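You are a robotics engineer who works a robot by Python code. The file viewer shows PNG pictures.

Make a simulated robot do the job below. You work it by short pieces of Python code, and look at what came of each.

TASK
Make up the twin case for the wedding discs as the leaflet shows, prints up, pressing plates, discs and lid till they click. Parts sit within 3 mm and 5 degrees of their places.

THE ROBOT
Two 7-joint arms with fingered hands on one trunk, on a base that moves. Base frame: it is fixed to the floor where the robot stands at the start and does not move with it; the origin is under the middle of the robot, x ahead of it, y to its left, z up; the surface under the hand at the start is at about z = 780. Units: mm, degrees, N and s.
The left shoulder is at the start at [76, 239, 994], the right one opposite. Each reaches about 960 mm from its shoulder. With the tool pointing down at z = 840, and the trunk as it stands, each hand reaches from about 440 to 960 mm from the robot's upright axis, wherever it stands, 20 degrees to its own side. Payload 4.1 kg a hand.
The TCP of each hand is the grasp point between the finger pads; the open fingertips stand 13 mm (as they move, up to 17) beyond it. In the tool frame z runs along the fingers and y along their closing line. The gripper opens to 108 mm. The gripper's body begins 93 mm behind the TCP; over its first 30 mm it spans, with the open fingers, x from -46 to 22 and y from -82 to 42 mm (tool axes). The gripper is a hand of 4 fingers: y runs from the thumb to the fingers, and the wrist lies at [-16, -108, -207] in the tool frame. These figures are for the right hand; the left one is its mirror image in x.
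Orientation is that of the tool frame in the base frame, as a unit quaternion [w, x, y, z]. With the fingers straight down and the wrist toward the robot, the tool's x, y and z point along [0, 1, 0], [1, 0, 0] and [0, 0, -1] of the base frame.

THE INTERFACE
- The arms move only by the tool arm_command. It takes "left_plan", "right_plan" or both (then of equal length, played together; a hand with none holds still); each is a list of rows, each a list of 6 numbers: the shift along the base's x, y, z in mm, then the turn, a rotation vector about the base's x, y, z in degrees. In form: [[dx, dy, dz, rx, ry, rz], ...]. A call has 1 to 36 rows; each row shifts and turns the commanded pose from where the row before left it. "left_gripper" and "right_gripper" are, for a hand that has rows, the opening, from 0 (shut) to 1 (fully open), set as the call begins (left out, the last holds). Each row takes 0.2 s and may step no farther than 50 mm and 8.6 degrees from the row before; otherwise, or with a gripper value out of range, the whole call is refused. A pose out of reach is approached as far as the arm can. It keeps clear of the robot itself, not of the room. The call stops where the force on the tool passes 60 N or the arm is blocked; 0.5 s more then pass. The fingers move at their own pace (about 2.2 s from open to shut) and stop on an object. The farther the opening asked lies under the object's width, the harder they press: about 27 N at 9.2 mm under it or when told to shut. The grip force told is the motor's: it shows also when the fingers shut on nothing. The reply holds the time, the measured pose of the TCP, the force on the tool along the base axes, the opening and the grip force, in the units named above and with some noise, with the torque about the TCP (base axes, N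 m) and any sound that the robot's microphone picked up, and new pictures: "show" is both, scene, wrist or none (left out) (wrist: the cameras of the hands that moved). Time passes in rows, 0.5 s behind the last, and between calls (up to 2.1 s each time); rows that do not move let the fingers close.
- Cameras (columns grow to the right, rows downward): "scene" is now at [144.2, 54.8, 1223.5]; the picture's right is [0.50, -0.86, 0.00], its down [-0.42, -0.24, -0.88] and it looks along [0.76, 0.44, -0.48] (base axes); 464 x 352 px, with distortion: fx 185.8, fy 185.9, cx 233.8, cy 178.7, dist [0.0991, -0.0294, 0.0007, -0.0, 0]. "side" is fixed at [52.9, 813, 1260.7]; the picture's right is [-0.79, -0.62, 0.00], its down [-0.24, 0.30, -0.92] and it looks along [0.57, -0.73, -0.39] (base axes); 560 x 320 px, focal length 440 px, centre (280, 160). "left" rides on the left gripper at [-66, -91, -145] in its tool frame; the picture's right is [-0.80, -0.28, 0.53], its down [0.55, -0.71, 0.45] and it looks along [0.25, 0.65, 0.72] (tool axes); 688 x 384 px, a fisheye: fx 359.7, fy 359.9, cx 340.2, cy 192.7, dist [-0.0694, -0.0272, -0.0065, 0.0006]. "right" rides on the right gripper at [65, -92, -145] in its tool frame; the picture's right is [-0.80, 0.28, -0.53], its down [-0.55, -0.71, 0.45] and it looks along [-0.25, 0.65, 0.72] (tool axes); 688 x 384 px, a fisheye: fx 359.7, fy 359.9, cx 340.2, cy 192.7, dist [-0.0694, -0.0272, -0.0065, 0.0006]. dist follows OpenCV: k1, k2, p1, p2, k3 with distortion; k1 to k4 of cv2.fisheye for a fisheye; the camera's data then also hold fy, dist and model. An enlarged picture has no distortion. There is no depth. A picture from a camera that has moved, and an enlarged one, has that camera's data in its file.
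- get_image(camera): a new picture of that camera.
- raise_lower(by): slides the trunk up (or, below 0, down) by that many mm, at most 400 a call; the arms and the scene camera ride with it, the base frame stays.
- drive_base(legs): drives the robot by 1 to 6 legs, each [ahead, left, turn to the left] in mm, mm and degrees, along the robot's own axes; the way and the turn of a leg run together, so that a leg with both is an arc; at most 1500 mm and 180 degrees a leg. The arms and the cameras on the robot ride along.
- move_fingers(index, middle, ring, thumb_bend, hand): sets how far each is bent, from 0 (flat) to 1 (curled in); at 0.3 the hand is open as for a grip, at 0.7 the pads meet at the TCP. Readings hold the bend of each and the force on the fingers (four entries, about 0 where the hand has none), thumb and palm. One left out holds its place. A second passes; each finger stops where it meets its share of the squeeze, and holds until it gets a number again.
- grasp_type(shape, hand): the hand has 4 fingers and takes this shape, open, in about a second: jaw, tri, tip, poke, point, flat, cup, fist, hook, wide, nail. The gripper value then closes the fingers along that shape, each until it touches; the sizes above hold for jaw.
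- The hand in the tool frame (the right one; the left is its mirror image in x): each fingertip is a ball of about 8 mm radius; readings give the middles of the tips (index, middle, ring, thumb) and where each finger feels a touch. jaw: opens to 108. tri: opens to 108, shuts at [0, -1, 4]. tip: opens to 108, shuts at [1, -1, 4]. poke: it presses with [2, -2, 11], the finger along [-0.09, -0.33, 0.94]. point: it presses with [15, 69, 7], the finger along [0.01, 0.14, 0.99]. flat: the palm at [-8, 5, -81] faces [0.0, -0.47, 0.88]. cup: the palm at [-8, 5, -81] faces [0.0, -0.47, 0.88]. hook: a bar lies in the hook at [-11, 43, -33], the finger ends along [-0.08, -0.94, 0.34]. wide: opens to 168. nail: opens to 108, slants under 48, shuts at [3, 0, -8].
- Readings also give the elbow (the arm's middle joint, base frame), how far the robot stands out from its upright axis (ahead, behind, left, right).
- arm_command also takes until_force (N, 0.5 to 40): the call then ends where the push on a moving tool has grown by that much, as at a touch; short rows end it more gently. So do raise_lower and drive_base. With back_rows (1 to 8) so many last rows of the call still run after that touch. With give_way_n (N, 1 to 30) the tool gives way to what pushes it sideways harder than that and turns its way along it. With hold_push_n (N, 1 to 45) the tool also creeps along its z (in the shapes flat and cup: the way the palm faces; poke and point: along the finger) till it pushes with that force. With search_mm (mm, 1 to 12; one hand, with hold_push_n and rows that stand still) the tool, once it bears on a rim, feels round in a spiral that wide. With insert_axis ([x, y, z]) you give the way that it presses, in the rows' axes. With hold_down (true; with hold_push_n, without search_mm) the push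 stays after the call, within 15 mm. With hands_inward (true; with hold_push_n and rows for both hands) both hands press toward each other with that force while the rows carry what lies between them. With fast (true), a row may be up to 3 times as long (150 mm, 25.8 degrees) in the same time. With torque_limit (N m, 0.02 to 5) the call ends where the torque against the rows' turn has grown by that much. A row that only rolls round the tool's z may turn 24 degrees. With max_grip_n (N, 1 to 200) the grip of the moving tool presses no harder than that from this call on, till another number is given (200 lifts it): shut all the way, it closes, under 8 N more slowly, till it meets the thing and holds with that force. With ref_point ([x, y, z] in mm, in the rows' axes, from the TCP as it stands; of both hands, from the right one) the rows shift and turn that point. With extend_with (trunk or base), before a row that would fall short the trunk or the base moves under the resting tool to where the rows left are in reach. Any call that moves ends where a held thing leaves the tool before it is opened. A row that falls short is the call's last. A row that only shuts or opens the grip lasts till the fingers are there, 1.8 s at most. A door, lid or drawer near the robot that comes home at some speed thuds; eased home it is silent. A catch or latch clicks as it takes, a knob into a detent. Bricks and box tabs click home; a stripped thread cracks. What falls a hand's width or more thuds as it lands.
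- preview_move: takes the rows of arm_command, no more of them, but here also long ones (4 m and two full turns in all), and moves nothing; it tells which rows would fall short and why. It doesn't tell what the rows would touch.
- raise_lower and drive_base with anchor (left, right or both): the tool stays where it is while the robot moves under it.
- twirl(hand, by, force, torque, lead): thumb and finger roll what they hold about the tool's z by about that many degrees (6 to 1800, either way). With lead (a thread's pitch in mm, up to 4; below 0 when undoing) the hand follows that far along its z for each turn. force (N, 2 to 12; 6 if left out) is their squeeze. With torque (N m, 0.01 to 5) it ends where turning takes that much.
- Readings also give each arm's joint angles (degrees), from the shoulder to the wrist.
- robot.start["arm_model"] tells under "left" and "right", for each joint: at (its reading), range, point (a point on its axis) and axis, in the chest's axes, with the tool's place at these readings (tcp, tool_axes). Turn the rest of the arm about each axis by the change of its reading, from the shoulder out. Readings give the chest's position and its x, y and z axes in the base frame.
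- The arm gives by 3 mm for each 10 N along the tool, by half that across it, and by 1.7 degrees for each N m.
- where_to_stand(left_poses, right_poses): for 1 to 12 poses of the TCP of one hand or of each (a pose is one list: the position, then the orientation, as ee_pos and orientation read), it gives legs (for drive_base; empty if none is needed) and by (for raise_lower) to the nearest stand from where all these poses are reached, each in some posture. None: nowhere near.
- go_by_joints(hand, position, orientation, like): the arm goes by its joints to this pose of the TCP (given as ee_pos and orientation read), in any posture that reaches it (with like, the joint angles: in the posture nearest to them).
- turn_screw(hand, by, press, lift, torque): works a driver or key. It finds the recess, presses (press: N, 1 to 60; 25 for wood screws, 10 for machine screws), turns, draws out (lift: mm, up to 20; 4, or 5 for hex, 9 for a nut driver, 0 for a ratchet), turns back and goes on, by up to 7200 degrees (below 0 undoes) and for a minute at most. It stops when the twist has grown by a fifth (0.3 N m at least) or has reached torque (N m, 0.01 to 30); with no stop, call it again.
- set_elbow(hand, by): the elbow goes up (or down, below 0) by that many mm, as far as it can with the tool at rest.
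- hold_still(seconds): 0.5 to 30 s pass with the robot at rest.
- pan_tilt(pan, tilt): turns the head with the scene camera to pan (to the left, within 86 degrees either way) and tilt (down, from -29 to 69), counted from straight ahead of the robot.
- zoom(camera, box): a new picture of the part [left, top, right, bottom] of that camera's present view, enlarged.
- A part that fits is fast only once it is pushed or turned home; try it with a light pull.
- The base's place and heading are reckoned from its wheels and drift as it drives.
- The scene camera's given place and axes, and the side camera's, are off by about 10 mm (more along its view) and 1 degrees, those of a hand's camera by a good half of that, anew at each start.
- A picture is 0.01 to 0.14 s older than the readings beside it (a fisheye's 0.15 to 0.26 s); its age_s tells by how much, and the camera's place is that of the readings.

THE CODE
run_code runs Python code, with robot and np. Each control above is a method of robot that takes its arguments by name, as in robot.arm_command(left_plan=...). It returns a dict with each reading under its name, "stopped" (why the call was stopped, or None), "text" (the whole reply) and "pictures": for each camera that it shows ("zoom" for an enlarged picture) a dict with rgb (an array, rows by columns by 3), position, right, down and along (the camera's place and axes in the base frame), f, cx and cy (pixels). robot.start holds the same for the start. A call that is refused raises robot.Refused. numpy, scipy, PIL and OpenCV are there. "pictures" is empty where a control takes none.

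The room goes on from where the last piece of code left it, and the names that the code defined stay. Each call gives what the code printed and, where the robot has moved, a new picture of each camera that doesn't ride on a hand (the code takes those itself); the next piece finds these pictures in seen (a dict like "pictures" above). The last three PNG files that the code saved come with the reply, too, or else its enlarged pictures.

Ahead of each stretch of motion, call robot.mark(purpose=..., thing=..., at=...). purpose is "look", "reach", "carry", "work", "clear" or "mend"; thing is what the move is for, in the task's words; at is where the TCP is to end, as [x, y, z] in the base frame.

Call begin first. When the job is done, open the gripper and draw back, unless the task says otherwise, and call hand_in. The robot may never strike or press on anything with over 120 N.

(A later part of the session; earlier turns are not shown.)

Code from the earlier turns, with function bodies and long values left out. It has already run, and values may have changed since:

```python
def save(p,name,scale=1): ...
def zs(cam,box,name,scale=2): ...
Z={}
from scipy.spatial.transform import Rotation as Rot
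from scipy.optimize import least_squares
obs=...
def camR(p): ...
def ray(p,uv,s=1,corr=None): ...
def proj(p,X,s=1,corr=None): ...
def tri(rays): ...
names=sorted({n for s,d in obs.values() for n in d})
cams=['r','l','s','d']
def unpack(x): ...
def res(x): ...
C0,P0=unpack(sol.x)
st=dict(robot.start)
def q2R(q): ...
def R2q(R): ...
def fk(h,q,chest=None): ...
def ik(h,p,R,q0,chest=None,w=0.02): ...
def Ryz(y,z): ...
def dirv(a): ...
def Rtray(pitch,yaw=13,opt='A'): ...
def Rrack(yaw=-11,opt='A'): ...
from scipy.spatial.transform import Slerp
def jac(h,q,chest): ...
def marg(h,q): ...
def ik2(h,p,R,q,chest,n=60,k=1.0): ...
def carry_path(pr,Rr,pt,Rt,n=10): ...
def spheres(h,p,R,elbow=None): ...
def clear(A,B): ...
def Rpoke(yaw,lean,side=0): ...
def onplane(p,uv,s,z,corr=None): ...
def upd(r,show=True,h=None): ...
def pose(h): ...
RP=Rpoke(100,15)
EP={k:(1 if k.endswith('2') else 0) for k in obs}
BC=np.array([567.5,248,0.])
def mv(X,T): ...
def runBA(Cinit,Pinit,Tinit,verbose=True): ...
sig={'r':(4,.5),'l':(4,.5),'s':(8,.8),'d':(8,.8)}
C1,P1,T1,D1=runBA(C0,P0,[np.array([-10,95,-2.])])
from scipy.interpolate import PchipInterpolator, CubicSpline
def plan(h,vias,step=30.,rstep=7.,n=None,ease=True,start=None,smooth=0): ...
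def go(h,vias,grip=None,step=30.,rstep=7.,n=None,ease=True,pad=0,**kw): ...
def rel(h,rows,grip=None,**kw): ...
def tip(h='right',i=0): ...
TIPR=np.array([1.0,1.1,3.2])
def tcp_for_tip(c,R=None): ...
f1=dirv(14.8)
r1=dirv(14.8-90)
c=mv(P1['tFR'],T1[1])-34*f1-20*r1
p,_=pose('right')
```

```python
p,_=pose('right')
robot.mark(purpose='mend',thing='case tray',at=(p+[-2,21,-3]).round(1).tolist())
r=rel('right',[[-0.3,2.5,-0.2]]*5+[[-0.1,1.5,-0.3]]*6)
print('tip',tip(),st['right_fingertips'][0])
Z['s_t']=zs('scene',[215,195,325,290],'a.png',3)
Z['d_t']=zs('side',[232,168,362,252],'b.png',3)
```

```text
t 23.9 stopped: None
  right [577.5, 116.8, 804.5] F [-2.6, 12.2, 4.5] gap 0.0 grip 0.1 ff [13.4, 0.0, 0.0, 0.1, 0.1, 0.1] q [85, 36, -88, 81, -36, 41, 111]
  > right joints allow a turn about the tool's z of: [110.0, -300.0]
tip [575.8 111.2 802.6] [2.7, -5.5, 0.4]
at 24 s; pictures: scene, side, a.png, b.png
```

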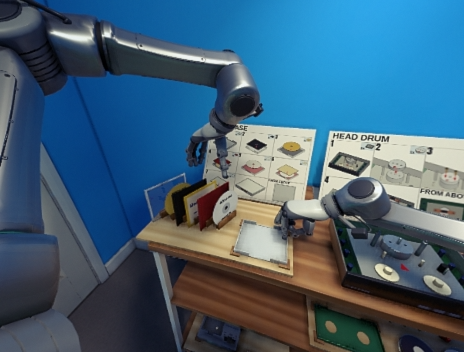

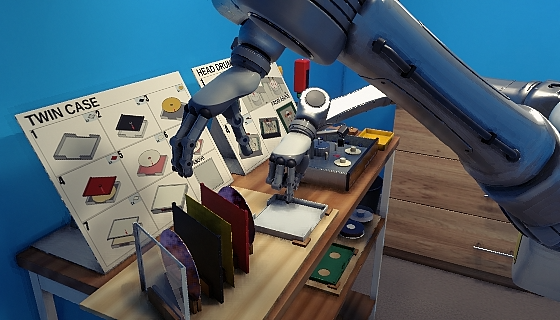

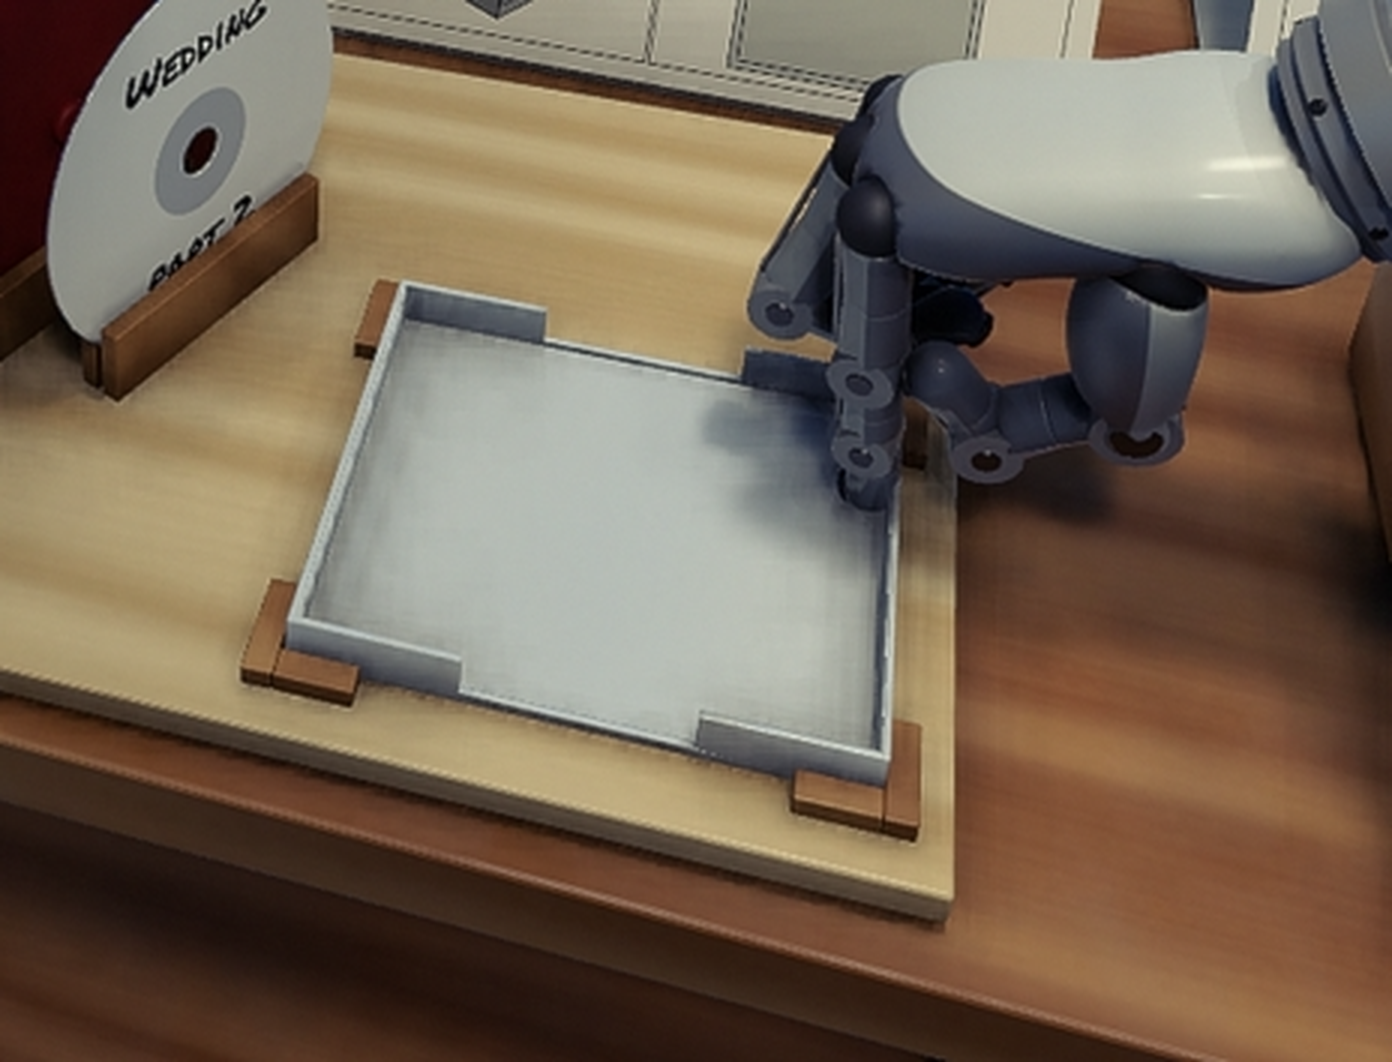

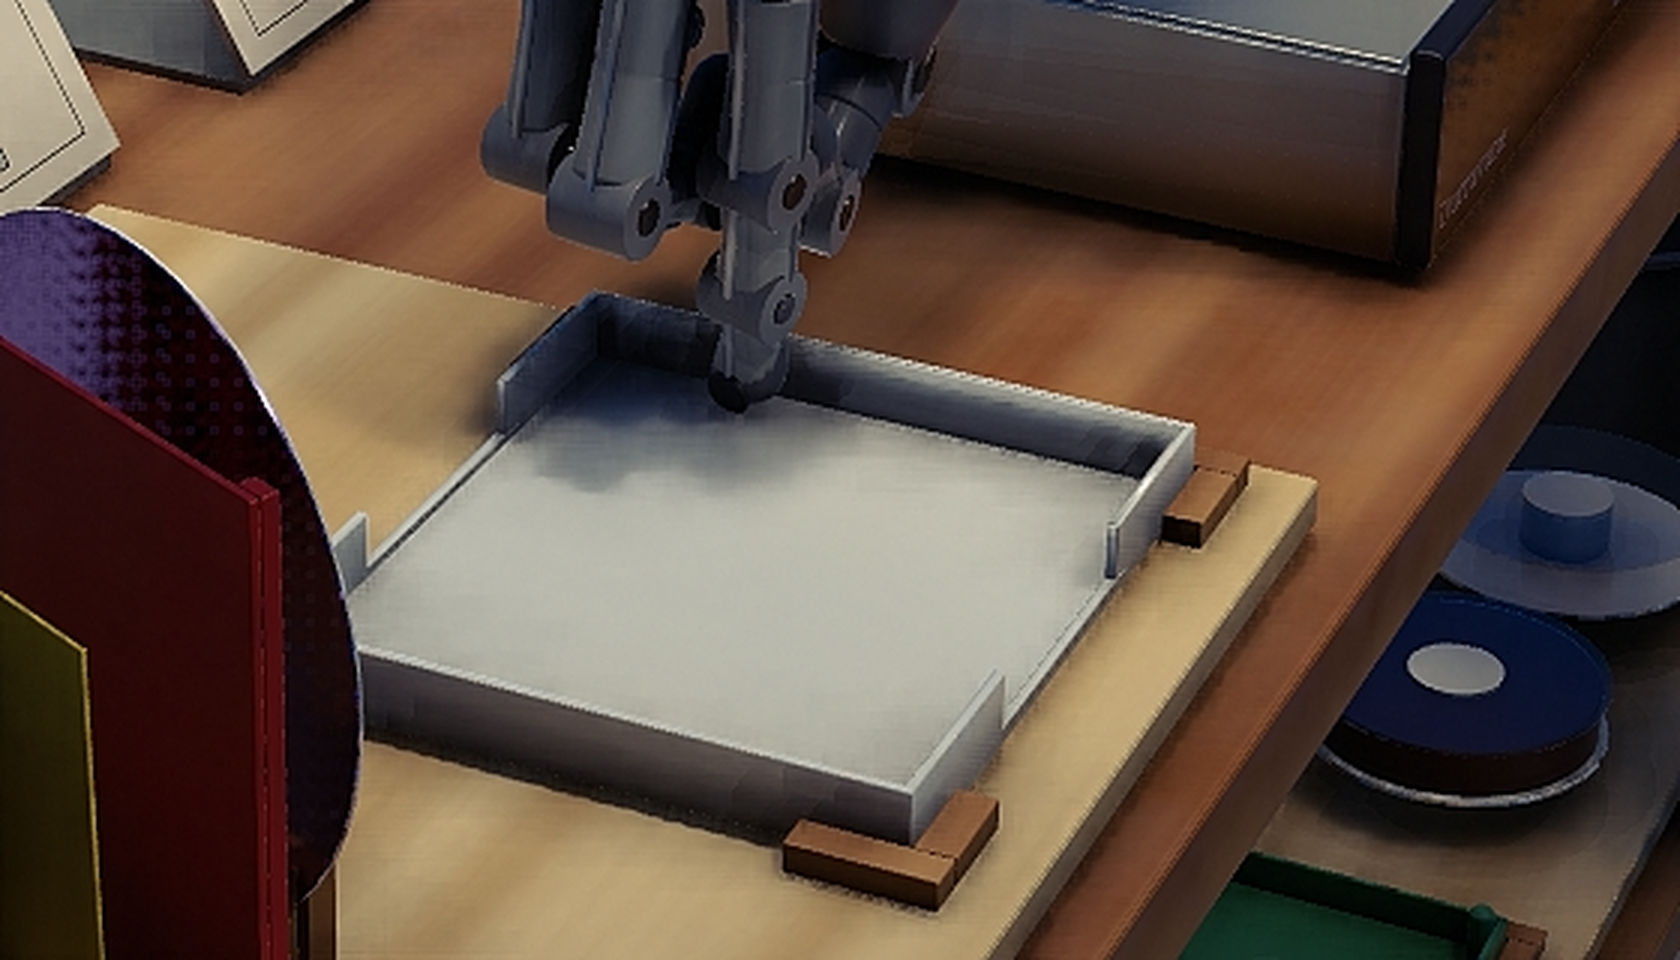

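```python
obs['s_t']=(3,dict(tFL=(400,282),tNR=(888,754),tNL=(287,620),kNL=(241,668),kNR=(919,825),kFL=(380,280),bNR=(953,893),wh=(199,151)))
obs['d_t']=(3,dict(tFR=(594,292),tNR=(1195,424),tNL=(910,795),kNL=(939,882),kNR=(1249,458),bNR=(1316,480),bFR=(97,205),rNTb=(251,500),rNTf=(278,491)))
EP['s_t']=EP['d_t']=2
def fitT(keys,T0,C=None,P=None):
    C=C or C1; P=P or P1
    def f(T):
        r=[]
        for k in keys:
            s,d=obs[k]; ns=list(d); r+=list((proj(Z[k],mv(np.array([P[n] for n in ns]),T),s,C[k[0]])-np.array([d[n] for n in ns])).ravel())
        return np.array(r)
    s=least_squares(f,T0,loss='soft_l1',f_scale=2); return s.x,np.sqrt(np.mean(s.fun**2))
for ks in (['s_t'],['d_t'],['s_t','d_t']): print(fitT(ks,[0,60,0.]))
T2,_=fitT(['s_t','d_t'],[0,60,0.])
for n in ('tFL','tNL','tFR','wh','kFL','bNR'): print(n,mv(P1[n],T2),P1[n])
```

```text
(array([-12.5,  71.6,   1.1]), np.float64(1.8619247461669113))
(array([-12.3,  71.9,   0.8]), np.float64(1.9136502360144176))
(array([-12.2,  71.6,   0.9]), np.float64(2.1511038891282452))
tFL [579.3 251.6 806.4] [590.4 179.7 806.4]
tNL [457.7 222.4 806.3] [468.3 152.3 806.3]
tFR [612.8 114.5 806.5] [621.7  42.1 806.5]
wh [555.6 303.7 851. ] [567.5 232.2 851. ]
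kFL [585.4 261.7 797.6] [596.7 189.7 797.6]
bNR [476.   64.  791.3] [484.2  -6.3 791.3]
at 24 s; pictures: none, as the robot has not moved
```

```python
p,_=pose('right'); f2=dirv(13.7); r2=dirv(13.7-90)
c=mv(P1['tFL'],T2)-38*f2-11.5*r2
robot.mark(purpose='mend',thing='board with the case tray',at=[c[0],c[1],804])
r=go('right',[(p+[-2,26,2.5],RP),(p+[-14,62,22],RP),(tcp_for_tip([c[0],c[1],822]),RP)],step=18)
print('tip',tip(),st['right_fingertips'][0],c)
a=zs('scene',[200,185,300,280],'a.png',3)
b=zs('side',[190,160,330,262],'b.png',3)
```

```text
t 26.4 stopped: None
  right [542.1, 248.4, 822.6] F [-0.4, -0.6, -0.7] gap 0.0 grip 0.0 ff [0.0, 0.0, 0.1, 0.0, 0.0, 0.1] q [94, 21, -91, 73, -35, 36, 120]
  > right joints allow a turn about the tool's z of: [70.0, -70.0]
tip [539.  247.1 819.8] [3.3, -1.4, 2.5] [539.7 253.8 806.4]
at 26 s; pictures: scene, side, a.png, b.png
```

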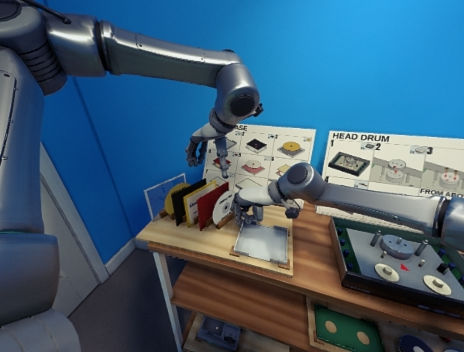

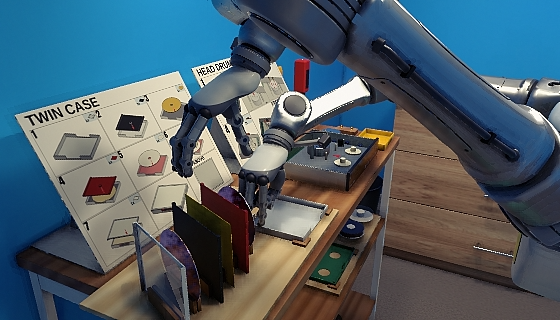

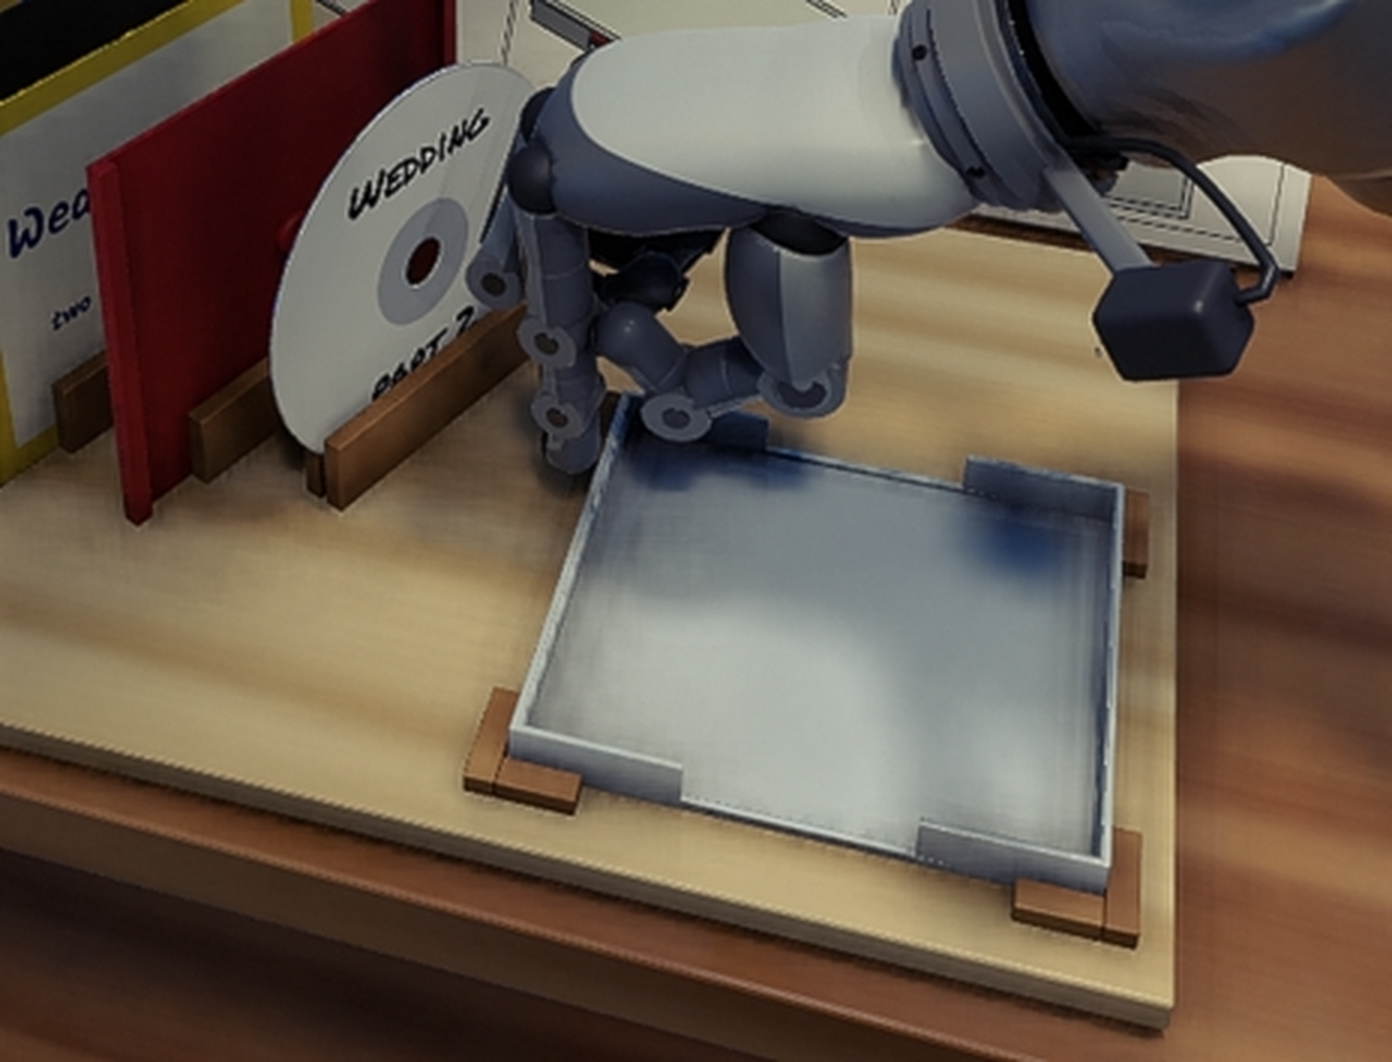

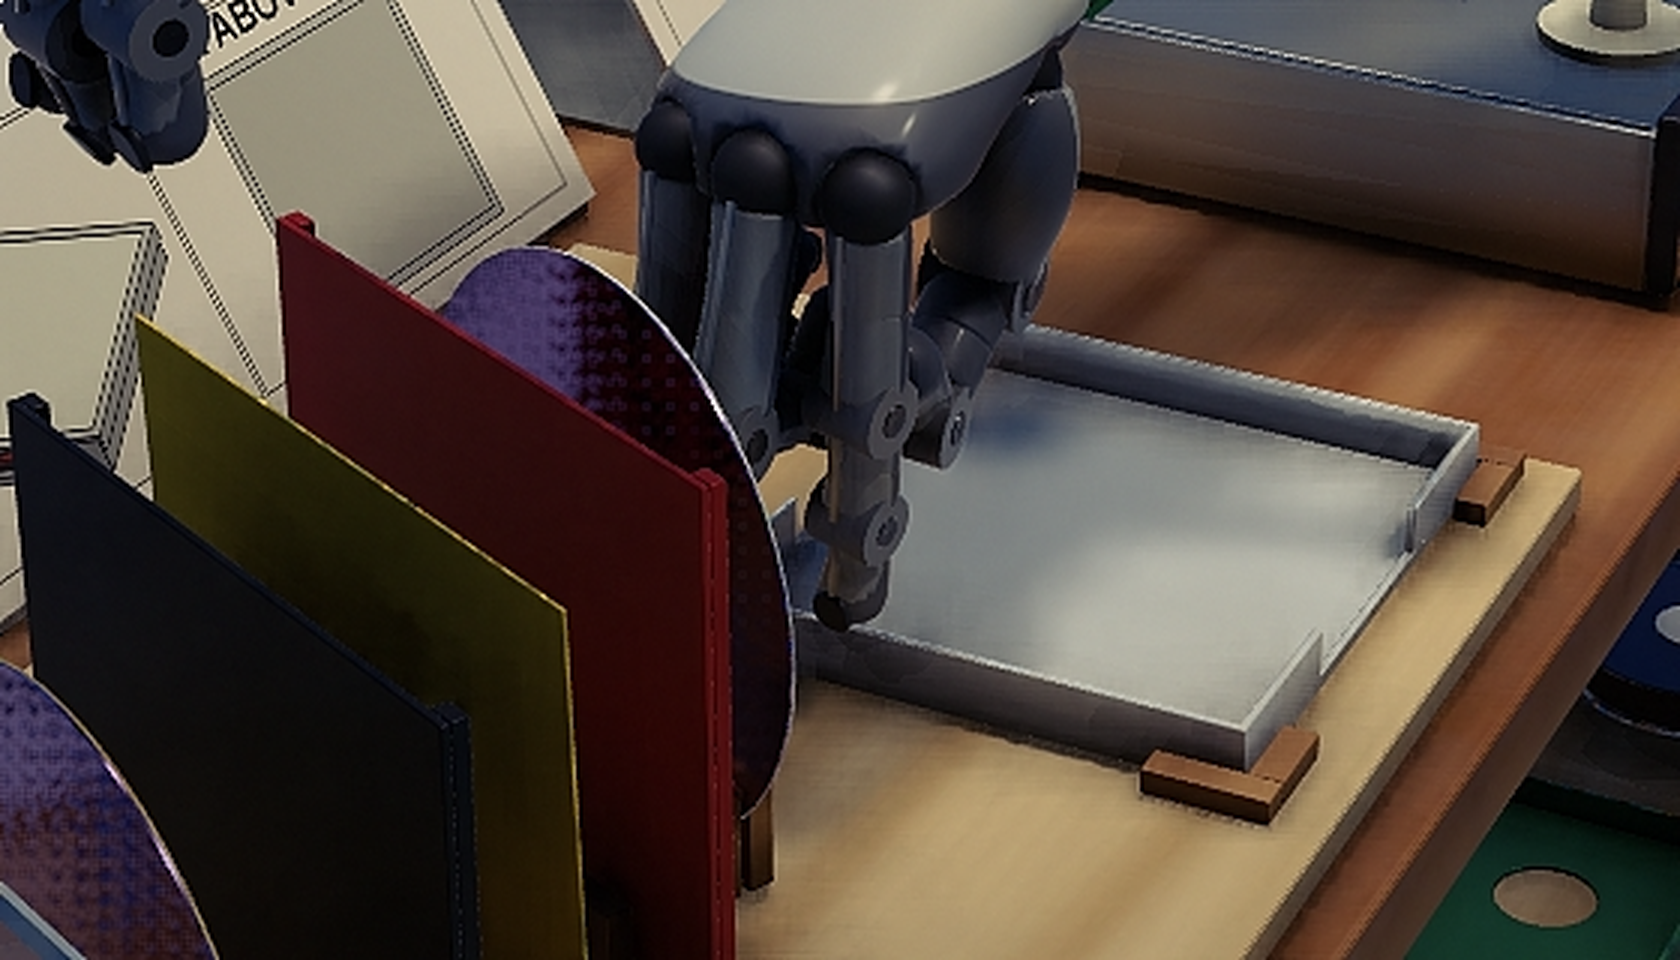

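```python
r=rel('right',[[-0.5,3,-2],[-0.5,2.5,-5],[0,0,-6],[0,0,-5]],until_force=4)
print('tip',tip(),st['right_fingertips'][0])
if r['stopped'] is None:
    d=np.array([12.2,-71.6,0]); d=d/np.linalg.norm(d)
    robot.mark(purpose='mend',thing='board with the case tray',at=(pose('right')[0]+d*80).round(1).tolist())
    r=rel('right',[d*5]*9,until_force=38)
    print('tip',tip(),st['right_fingertips'][0])
a=zs('scene',[205,185,325,290],'a.png',3)
b=zs('side',[200,160,370,262],'b.png',3)
```

```text
t 27.6 stopped: None
  right [541.9, 253.6, 804.5] F [0.4, 0.2, -0.1] gap 0.0 grip 0.1 ff [0.0, 0.0, 0.0, 0.0, 0.0, 0.1] q [92, 20, -91, 72, -35, 35, 119]
  > right joints allow a turn about the tool's z of: [70.0, -70.0]
tip [538.8 252.3 801.7] [3.3, -1.4, 2.5]
t 29.9 stopped: None
  right [543.3, 216.8, 807.4] F [-10.5, 26.5, 1.8] gap 0.0 grip 0.0 ff [27.4, 0.0, 0.0, 0.0, 0.0, 0.0] q [91, 25, -91, 77, -36, 35, 117]
  > right joints allow a turn about the tool's z of: [80.0, -150.0]
tip [536.9 244.9 807.1] [1.1, 27.7, 7.9]
at 30 s; pictures: scene, side, a.png, b.png
```

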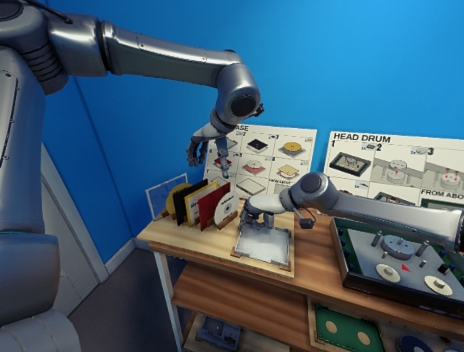

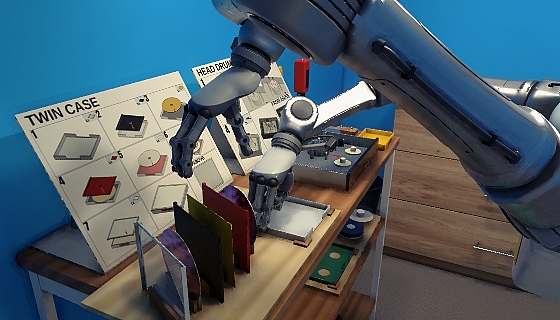

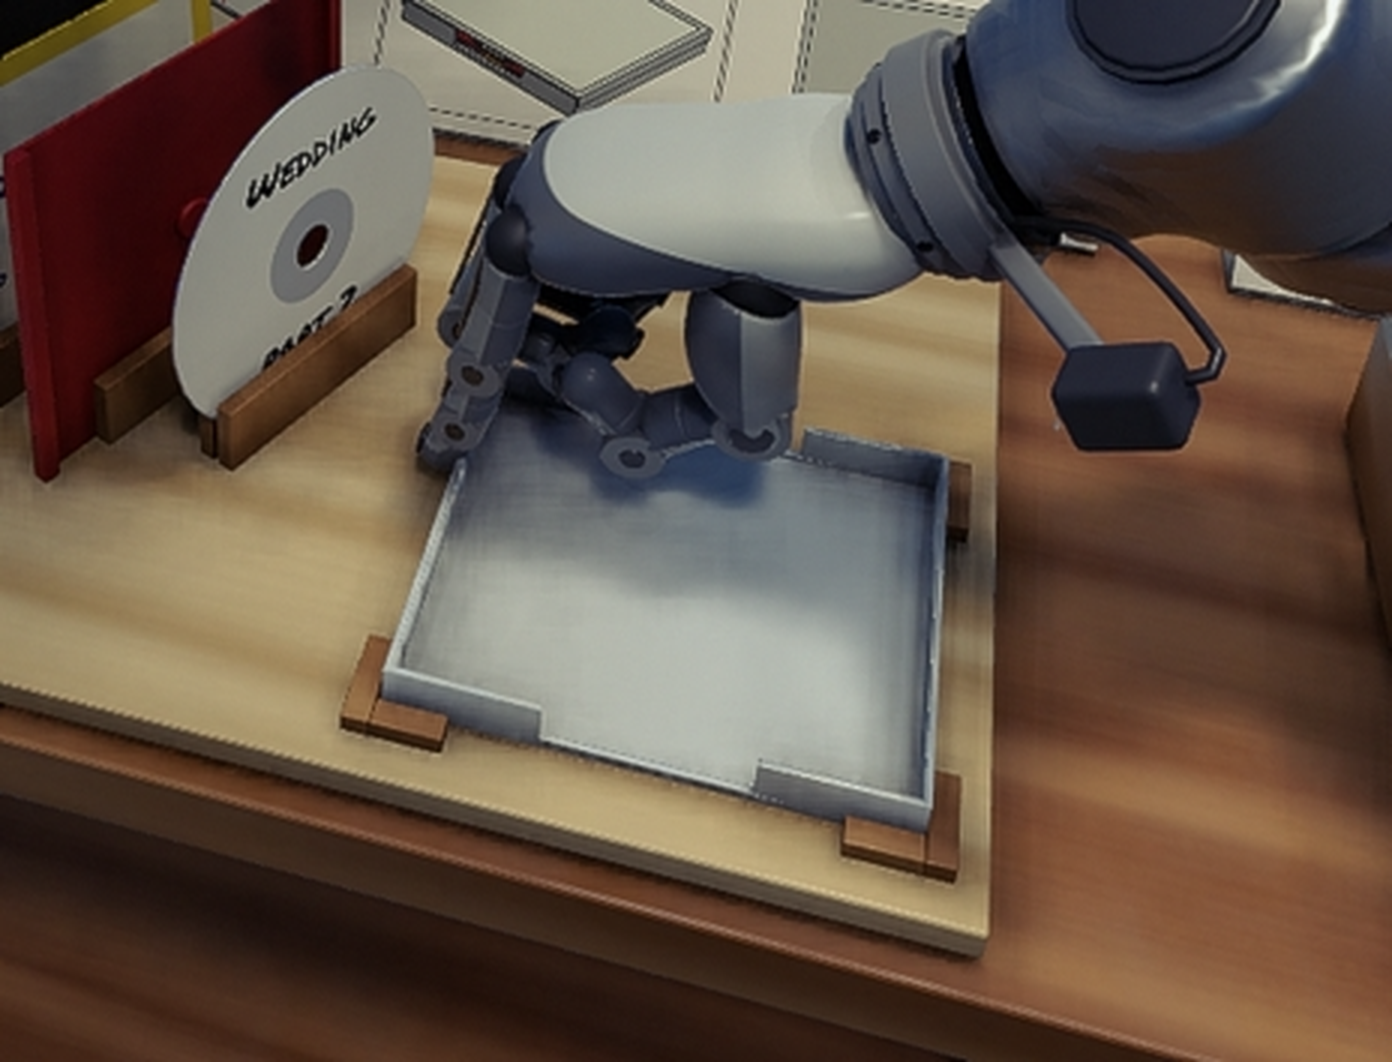

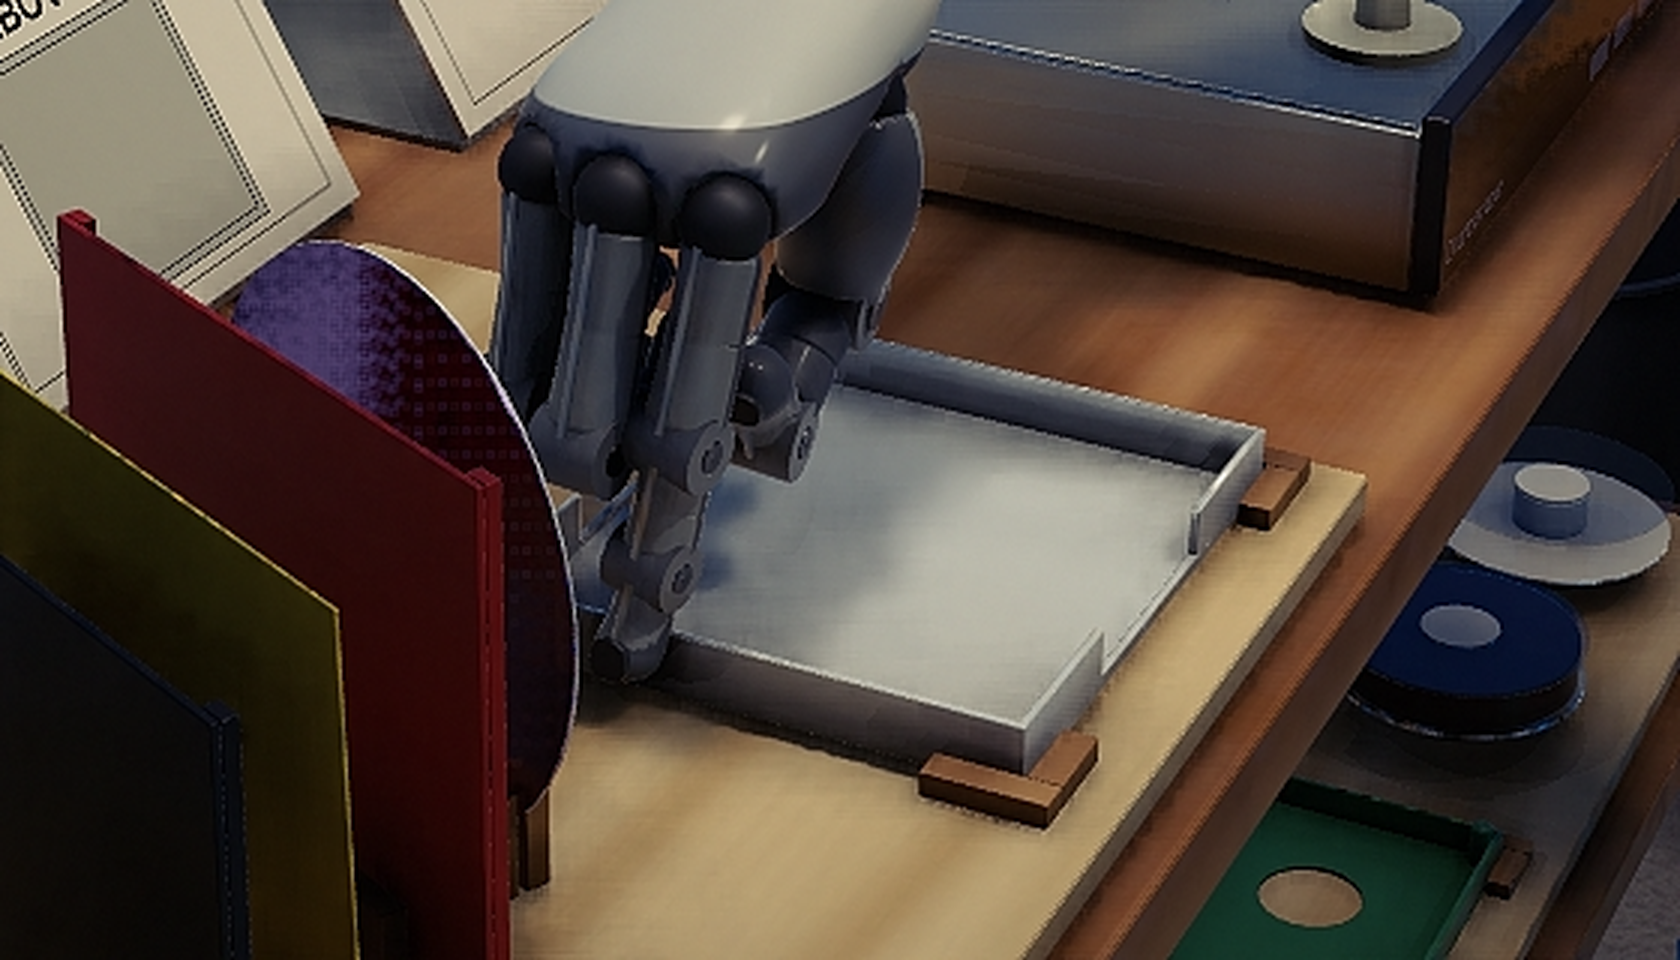

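```python
robot.mark(purpose='mend',thing='board with the case tray',at=[531,248,823])
r=rel('right',[-d*8,-d*12,-d*12,-d*9,-d*4+[0,0,3],np.array([0,0,9.])-4*f2,np.array([0,0,7.])-8*f2])
r=upd(robot.move_fingers(index=0.68,middle=0.68,ring=0.68,hand='right'),h='right')
print([tip('right',i) for i in range(4)],st['right_fingertips'],st['right_bend'])
Z['s_u']=zs('scene',[205,185,325,290],'a.png',3)
Z['d_u']=zs('side',[200,160,370,262],'b.png',3)
```

```text
t 32.0 stopped: None
  right [528.8, 250.9, 822.2] F [-0.1, 5.0, 0.2] gap 0.0 grip 0.1 ff [4.1, 0.0, 0.0, 0.0, 0.0, 0.0] q [94, 21, -92, 76, -35, 33, 121]
  > right joints allow a turn about the tool's z of: [60.0, -80.0]
t 33.4 stopped: None
  right [527.7, 251.2, 821.7] F [-0.6, 0.2, 0.3] gap 39.9 grip 0.0 ff [0.0, 0.0, 0.1, 0.0, 0.0, 0.1] q [94, 22, -92, 76, -35, 33, 121]
[array([516. , 265.2, 818.7]), array([541. , 242.4, 849. ]), array([559.5, 241.5, 855.2]), array([524.3, 235.9, 862.9])] [[9.0, 14.5, 7.0], [-11.5, -3.6, -29.2], [-29.6, -6.0, -36.3], [6.1, -3.3, -43.5]] [0.58, 0.83, 0.83, 1.0]
at 33 s; pictures: scene, side, a.png, b.png
```

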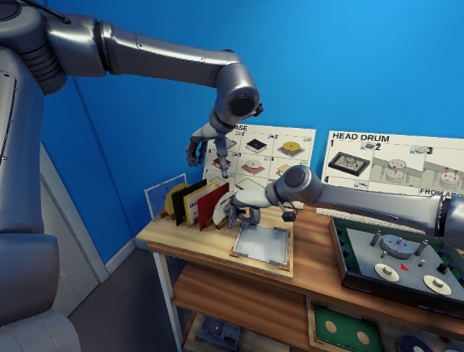

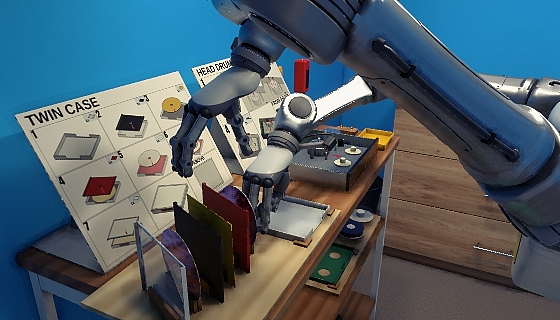

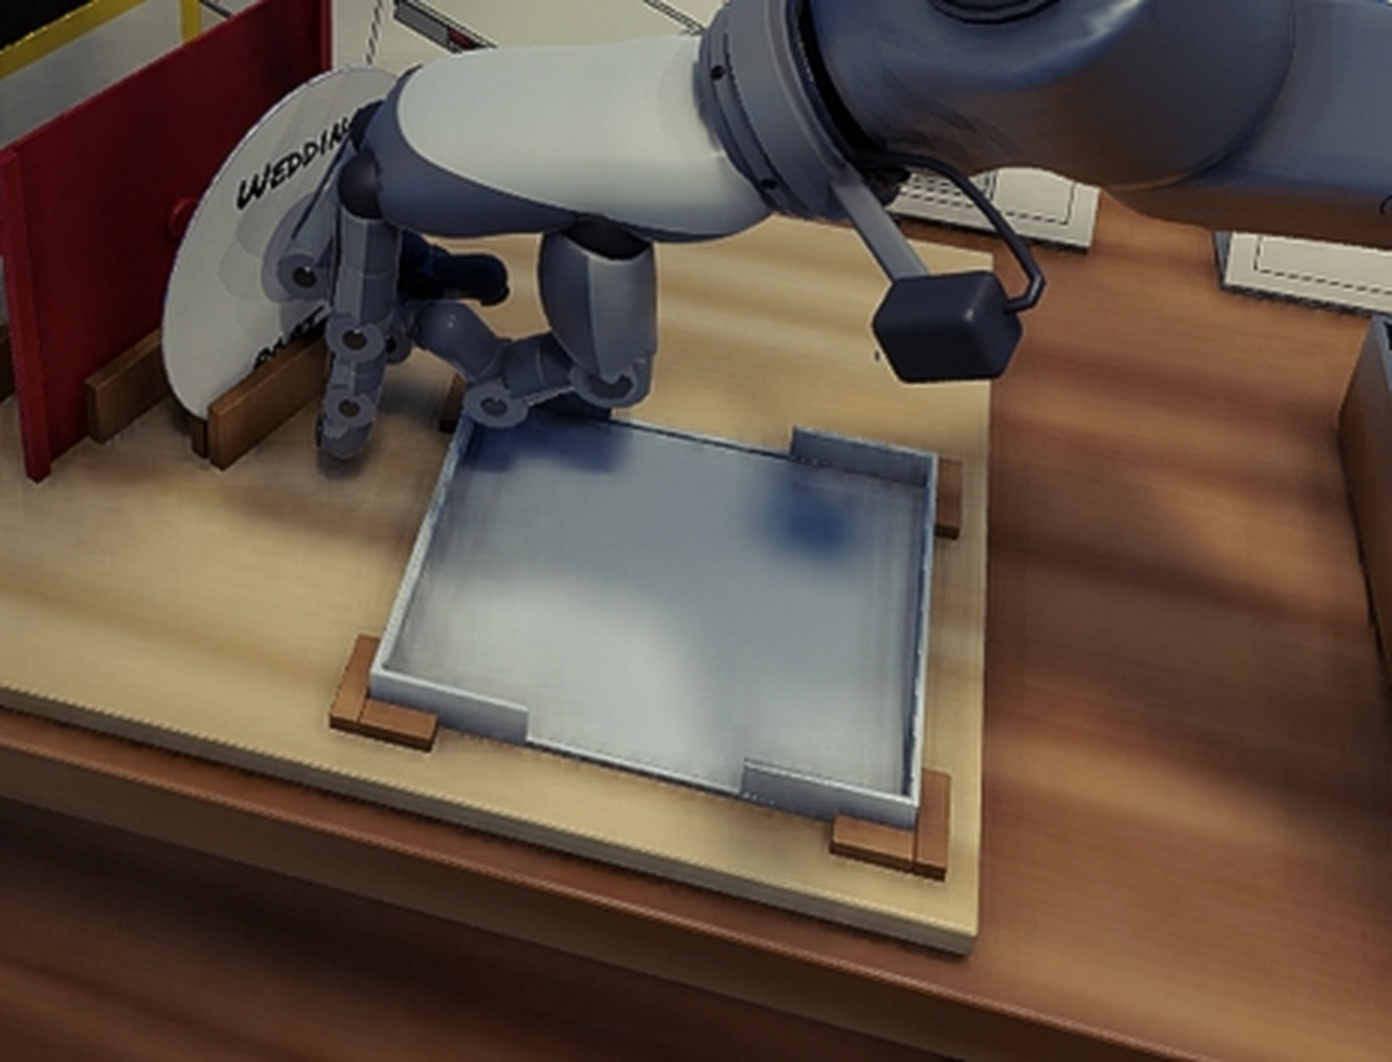

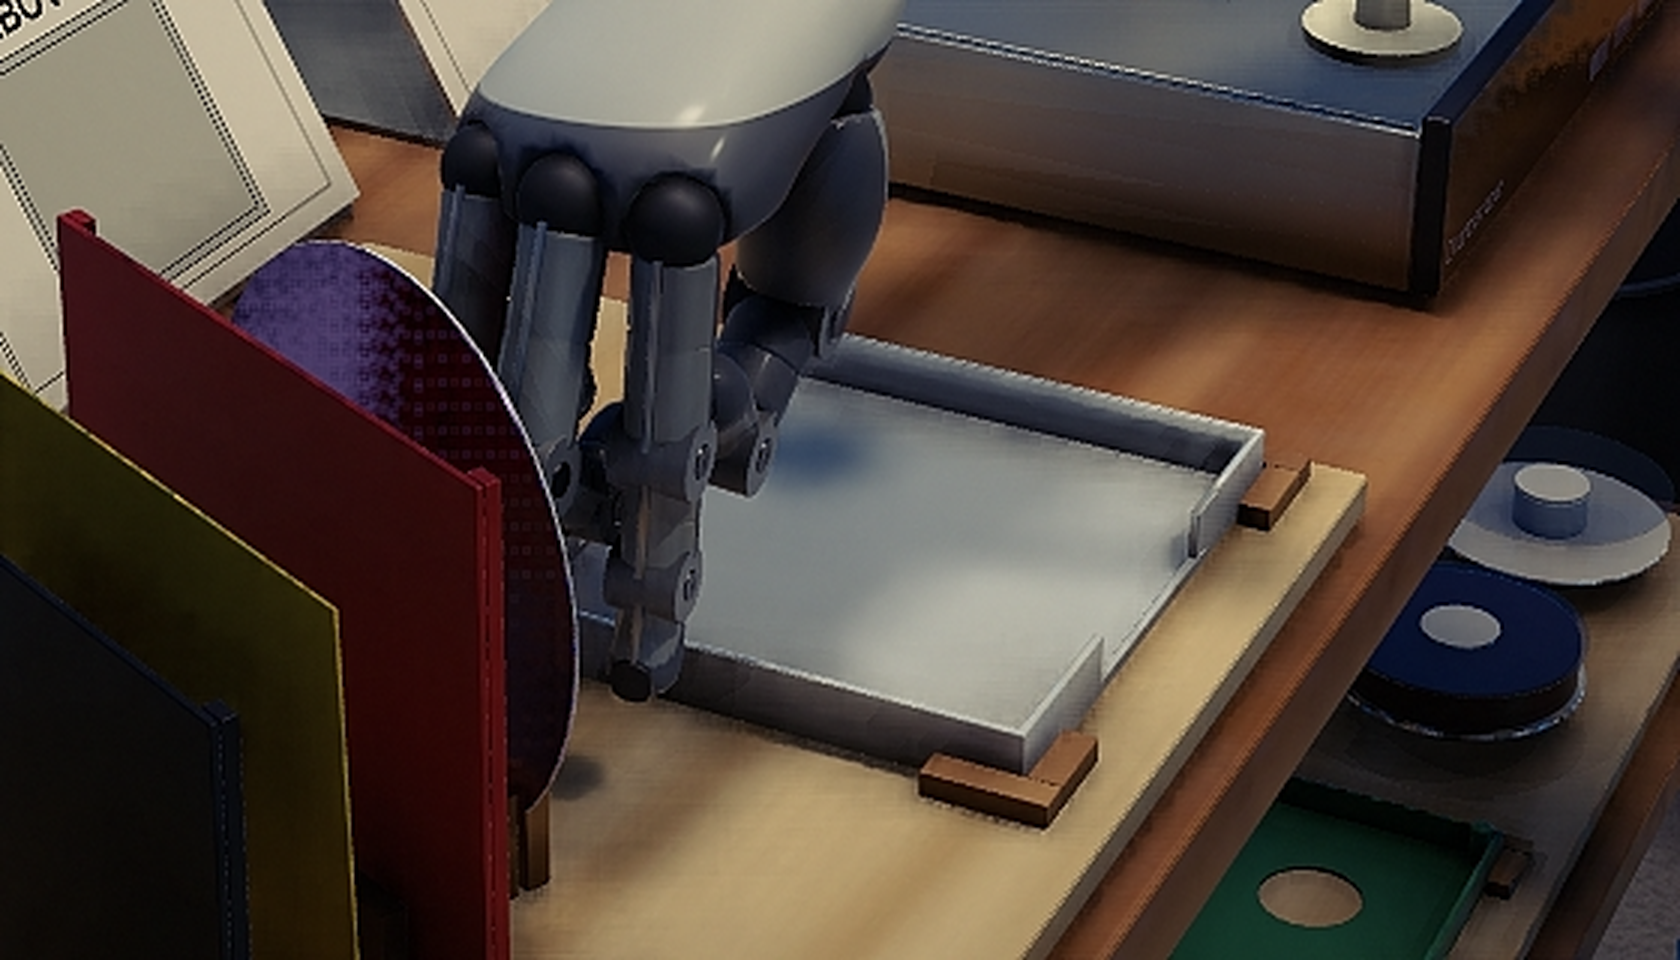

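```python
r=robot.get_image(camera='right'); print(r.keys()); print(r['text'][:1500])
save(r['pictures']['right'],'a.png',2)
obs['s_u']=(3,dict(tFR=(938,453),tNR=(919,803),tNL=(371,668),kNL=(331,711),kNR=(947,865),kFR=(962,463),bNR=(977,935),bFR=(992,253)))
obs['d_u']=(3,dict(tNR=(1265,429),tNL=(1023,736),kNL=(1048,802),kNR=(1310,463),bNR=(1366,478),rNTb=(478,487),rNTf=(501,480),cNT=(336,610)))
T3,e=fitT(['s_u','d_u'],[0,60,0.]); print(T3,e)
b=zs('side',[205,160,285,230],'b.png',3)
```

```text
dict_keys(['stopped', 'text', 'taken', 'pictures'])
taken
[-13.5  69.6   0.1] 3.0616967987367447
at 33 s; pictures: a.png, b.png
```

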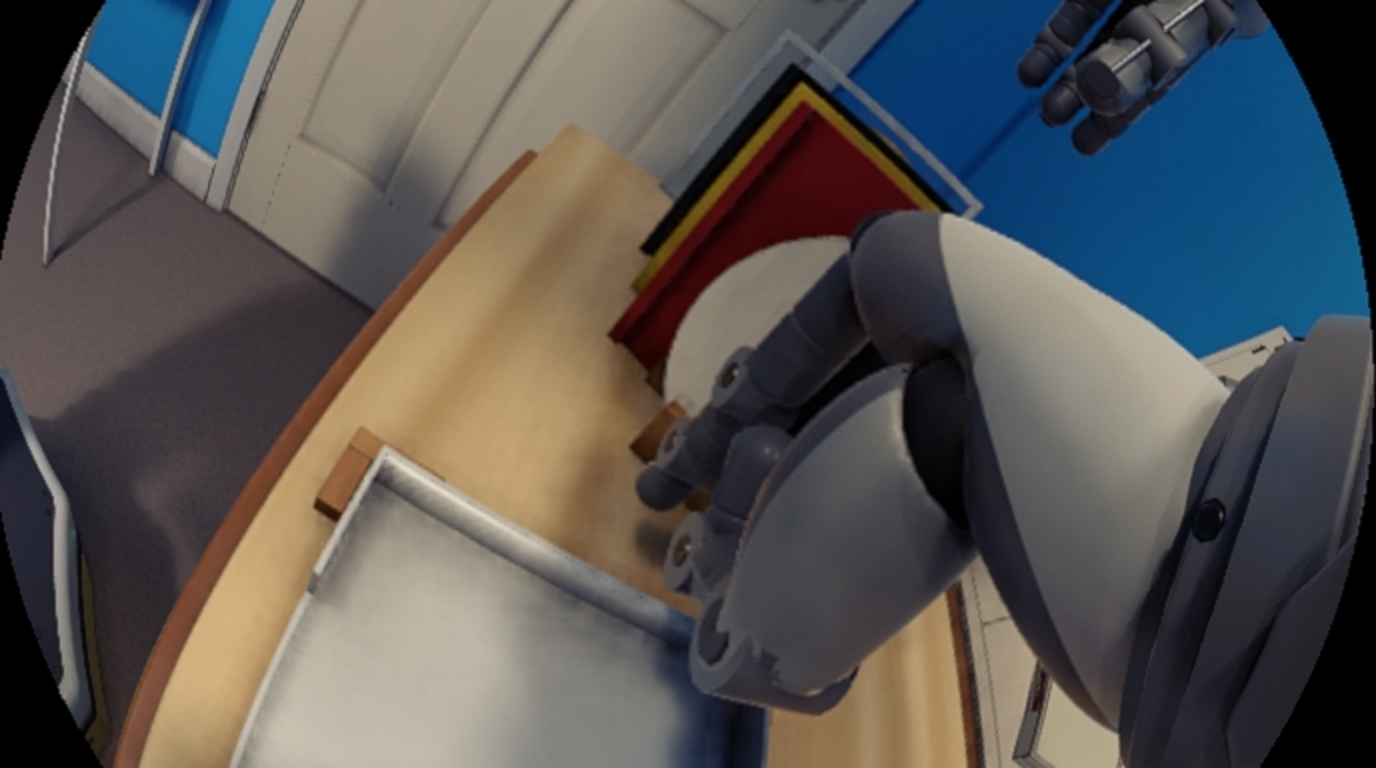

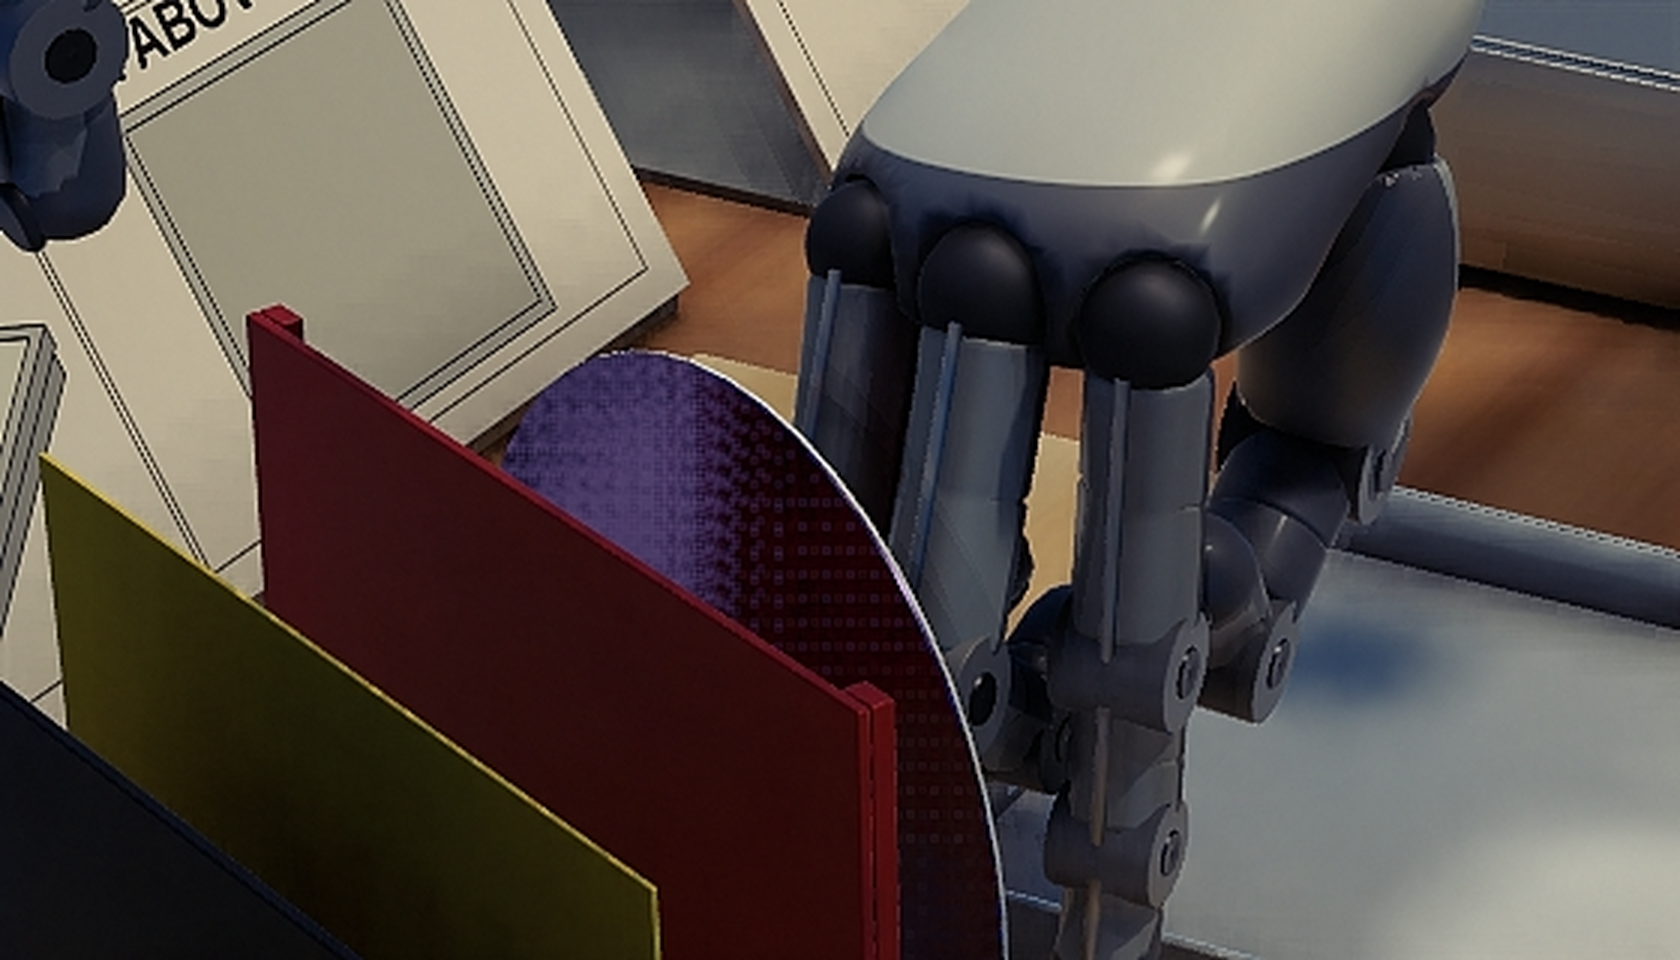

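```python
RJ=Rpoke(103,0)
robot.mark(purpose='mend',thing='board with the case tray',at=[528,210,809])
r=go('right',[([528,207,832],RJ)],step=18,rstep=5)
r=upd(robot.grasp_type(shape='jaw',hand='right'),h='right')
r=go('right',[([528,209,823],RJ)],grip=0.6,n=4)
print([tip('right',i) for i in range(4)],st['right_fingertips'],st['right_bend'])
a=zs('scene',[205,185,325,290],'a.png',3)
b=zs('side',[200,160,370,262],'b.png',3)
```

```text
t 34.9 stopped: None
  right [529.8, 206.2, 832.4] F [-0.1, -0.4, -0.2] gap 35.9 grip 0.1 ff [0.0, 0.1, 0.0, 0.1, 0.0, 0.0] q [105, 23, -99, 76, -37, 43, 127]
  > right joints allow a turn about the tool's z of: [50.0, -80.0]
t 35.8 stopped: None
  right [529.8, 206.1, 832.4] F [0.3, -0.9, 0.3] gap 104.8 grip 0.1 ff [0.1, 0.0, 0.1, 0.1, 0.0, 0.0] q [105, 23, -99, 76, -37, 43, 127]
t 37.0 stopped: None
  right [529.7, 210.4, 824.7] F [0.1, 0.1, 0.3] gap 61.6 grip 0.0 ff [0.0, 0.0, 0.0, 0.0, 0.0, 0.0] q [104, 22, -99, 75, -37, 43, 127]
  > right joints allow a turn about the tool's z of: [50.0, -80.0]
[array([513.5, 245.7, 820.5]), array([530.8, 252.4, 821. ]), array([547.3, 256.8, 824. ]), array([541.9, 176.3, 821.4])] [[7.8, 38.0, 4.2], [-10.5, 40.7, 3.6], [-27.6, 41.3, 0.5], [-4.2, -36.0, 3.3]] [0.47, 0.46, 0.46, 0.48]
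at 37 s; pictures: scene, side, a.png, b.png
```

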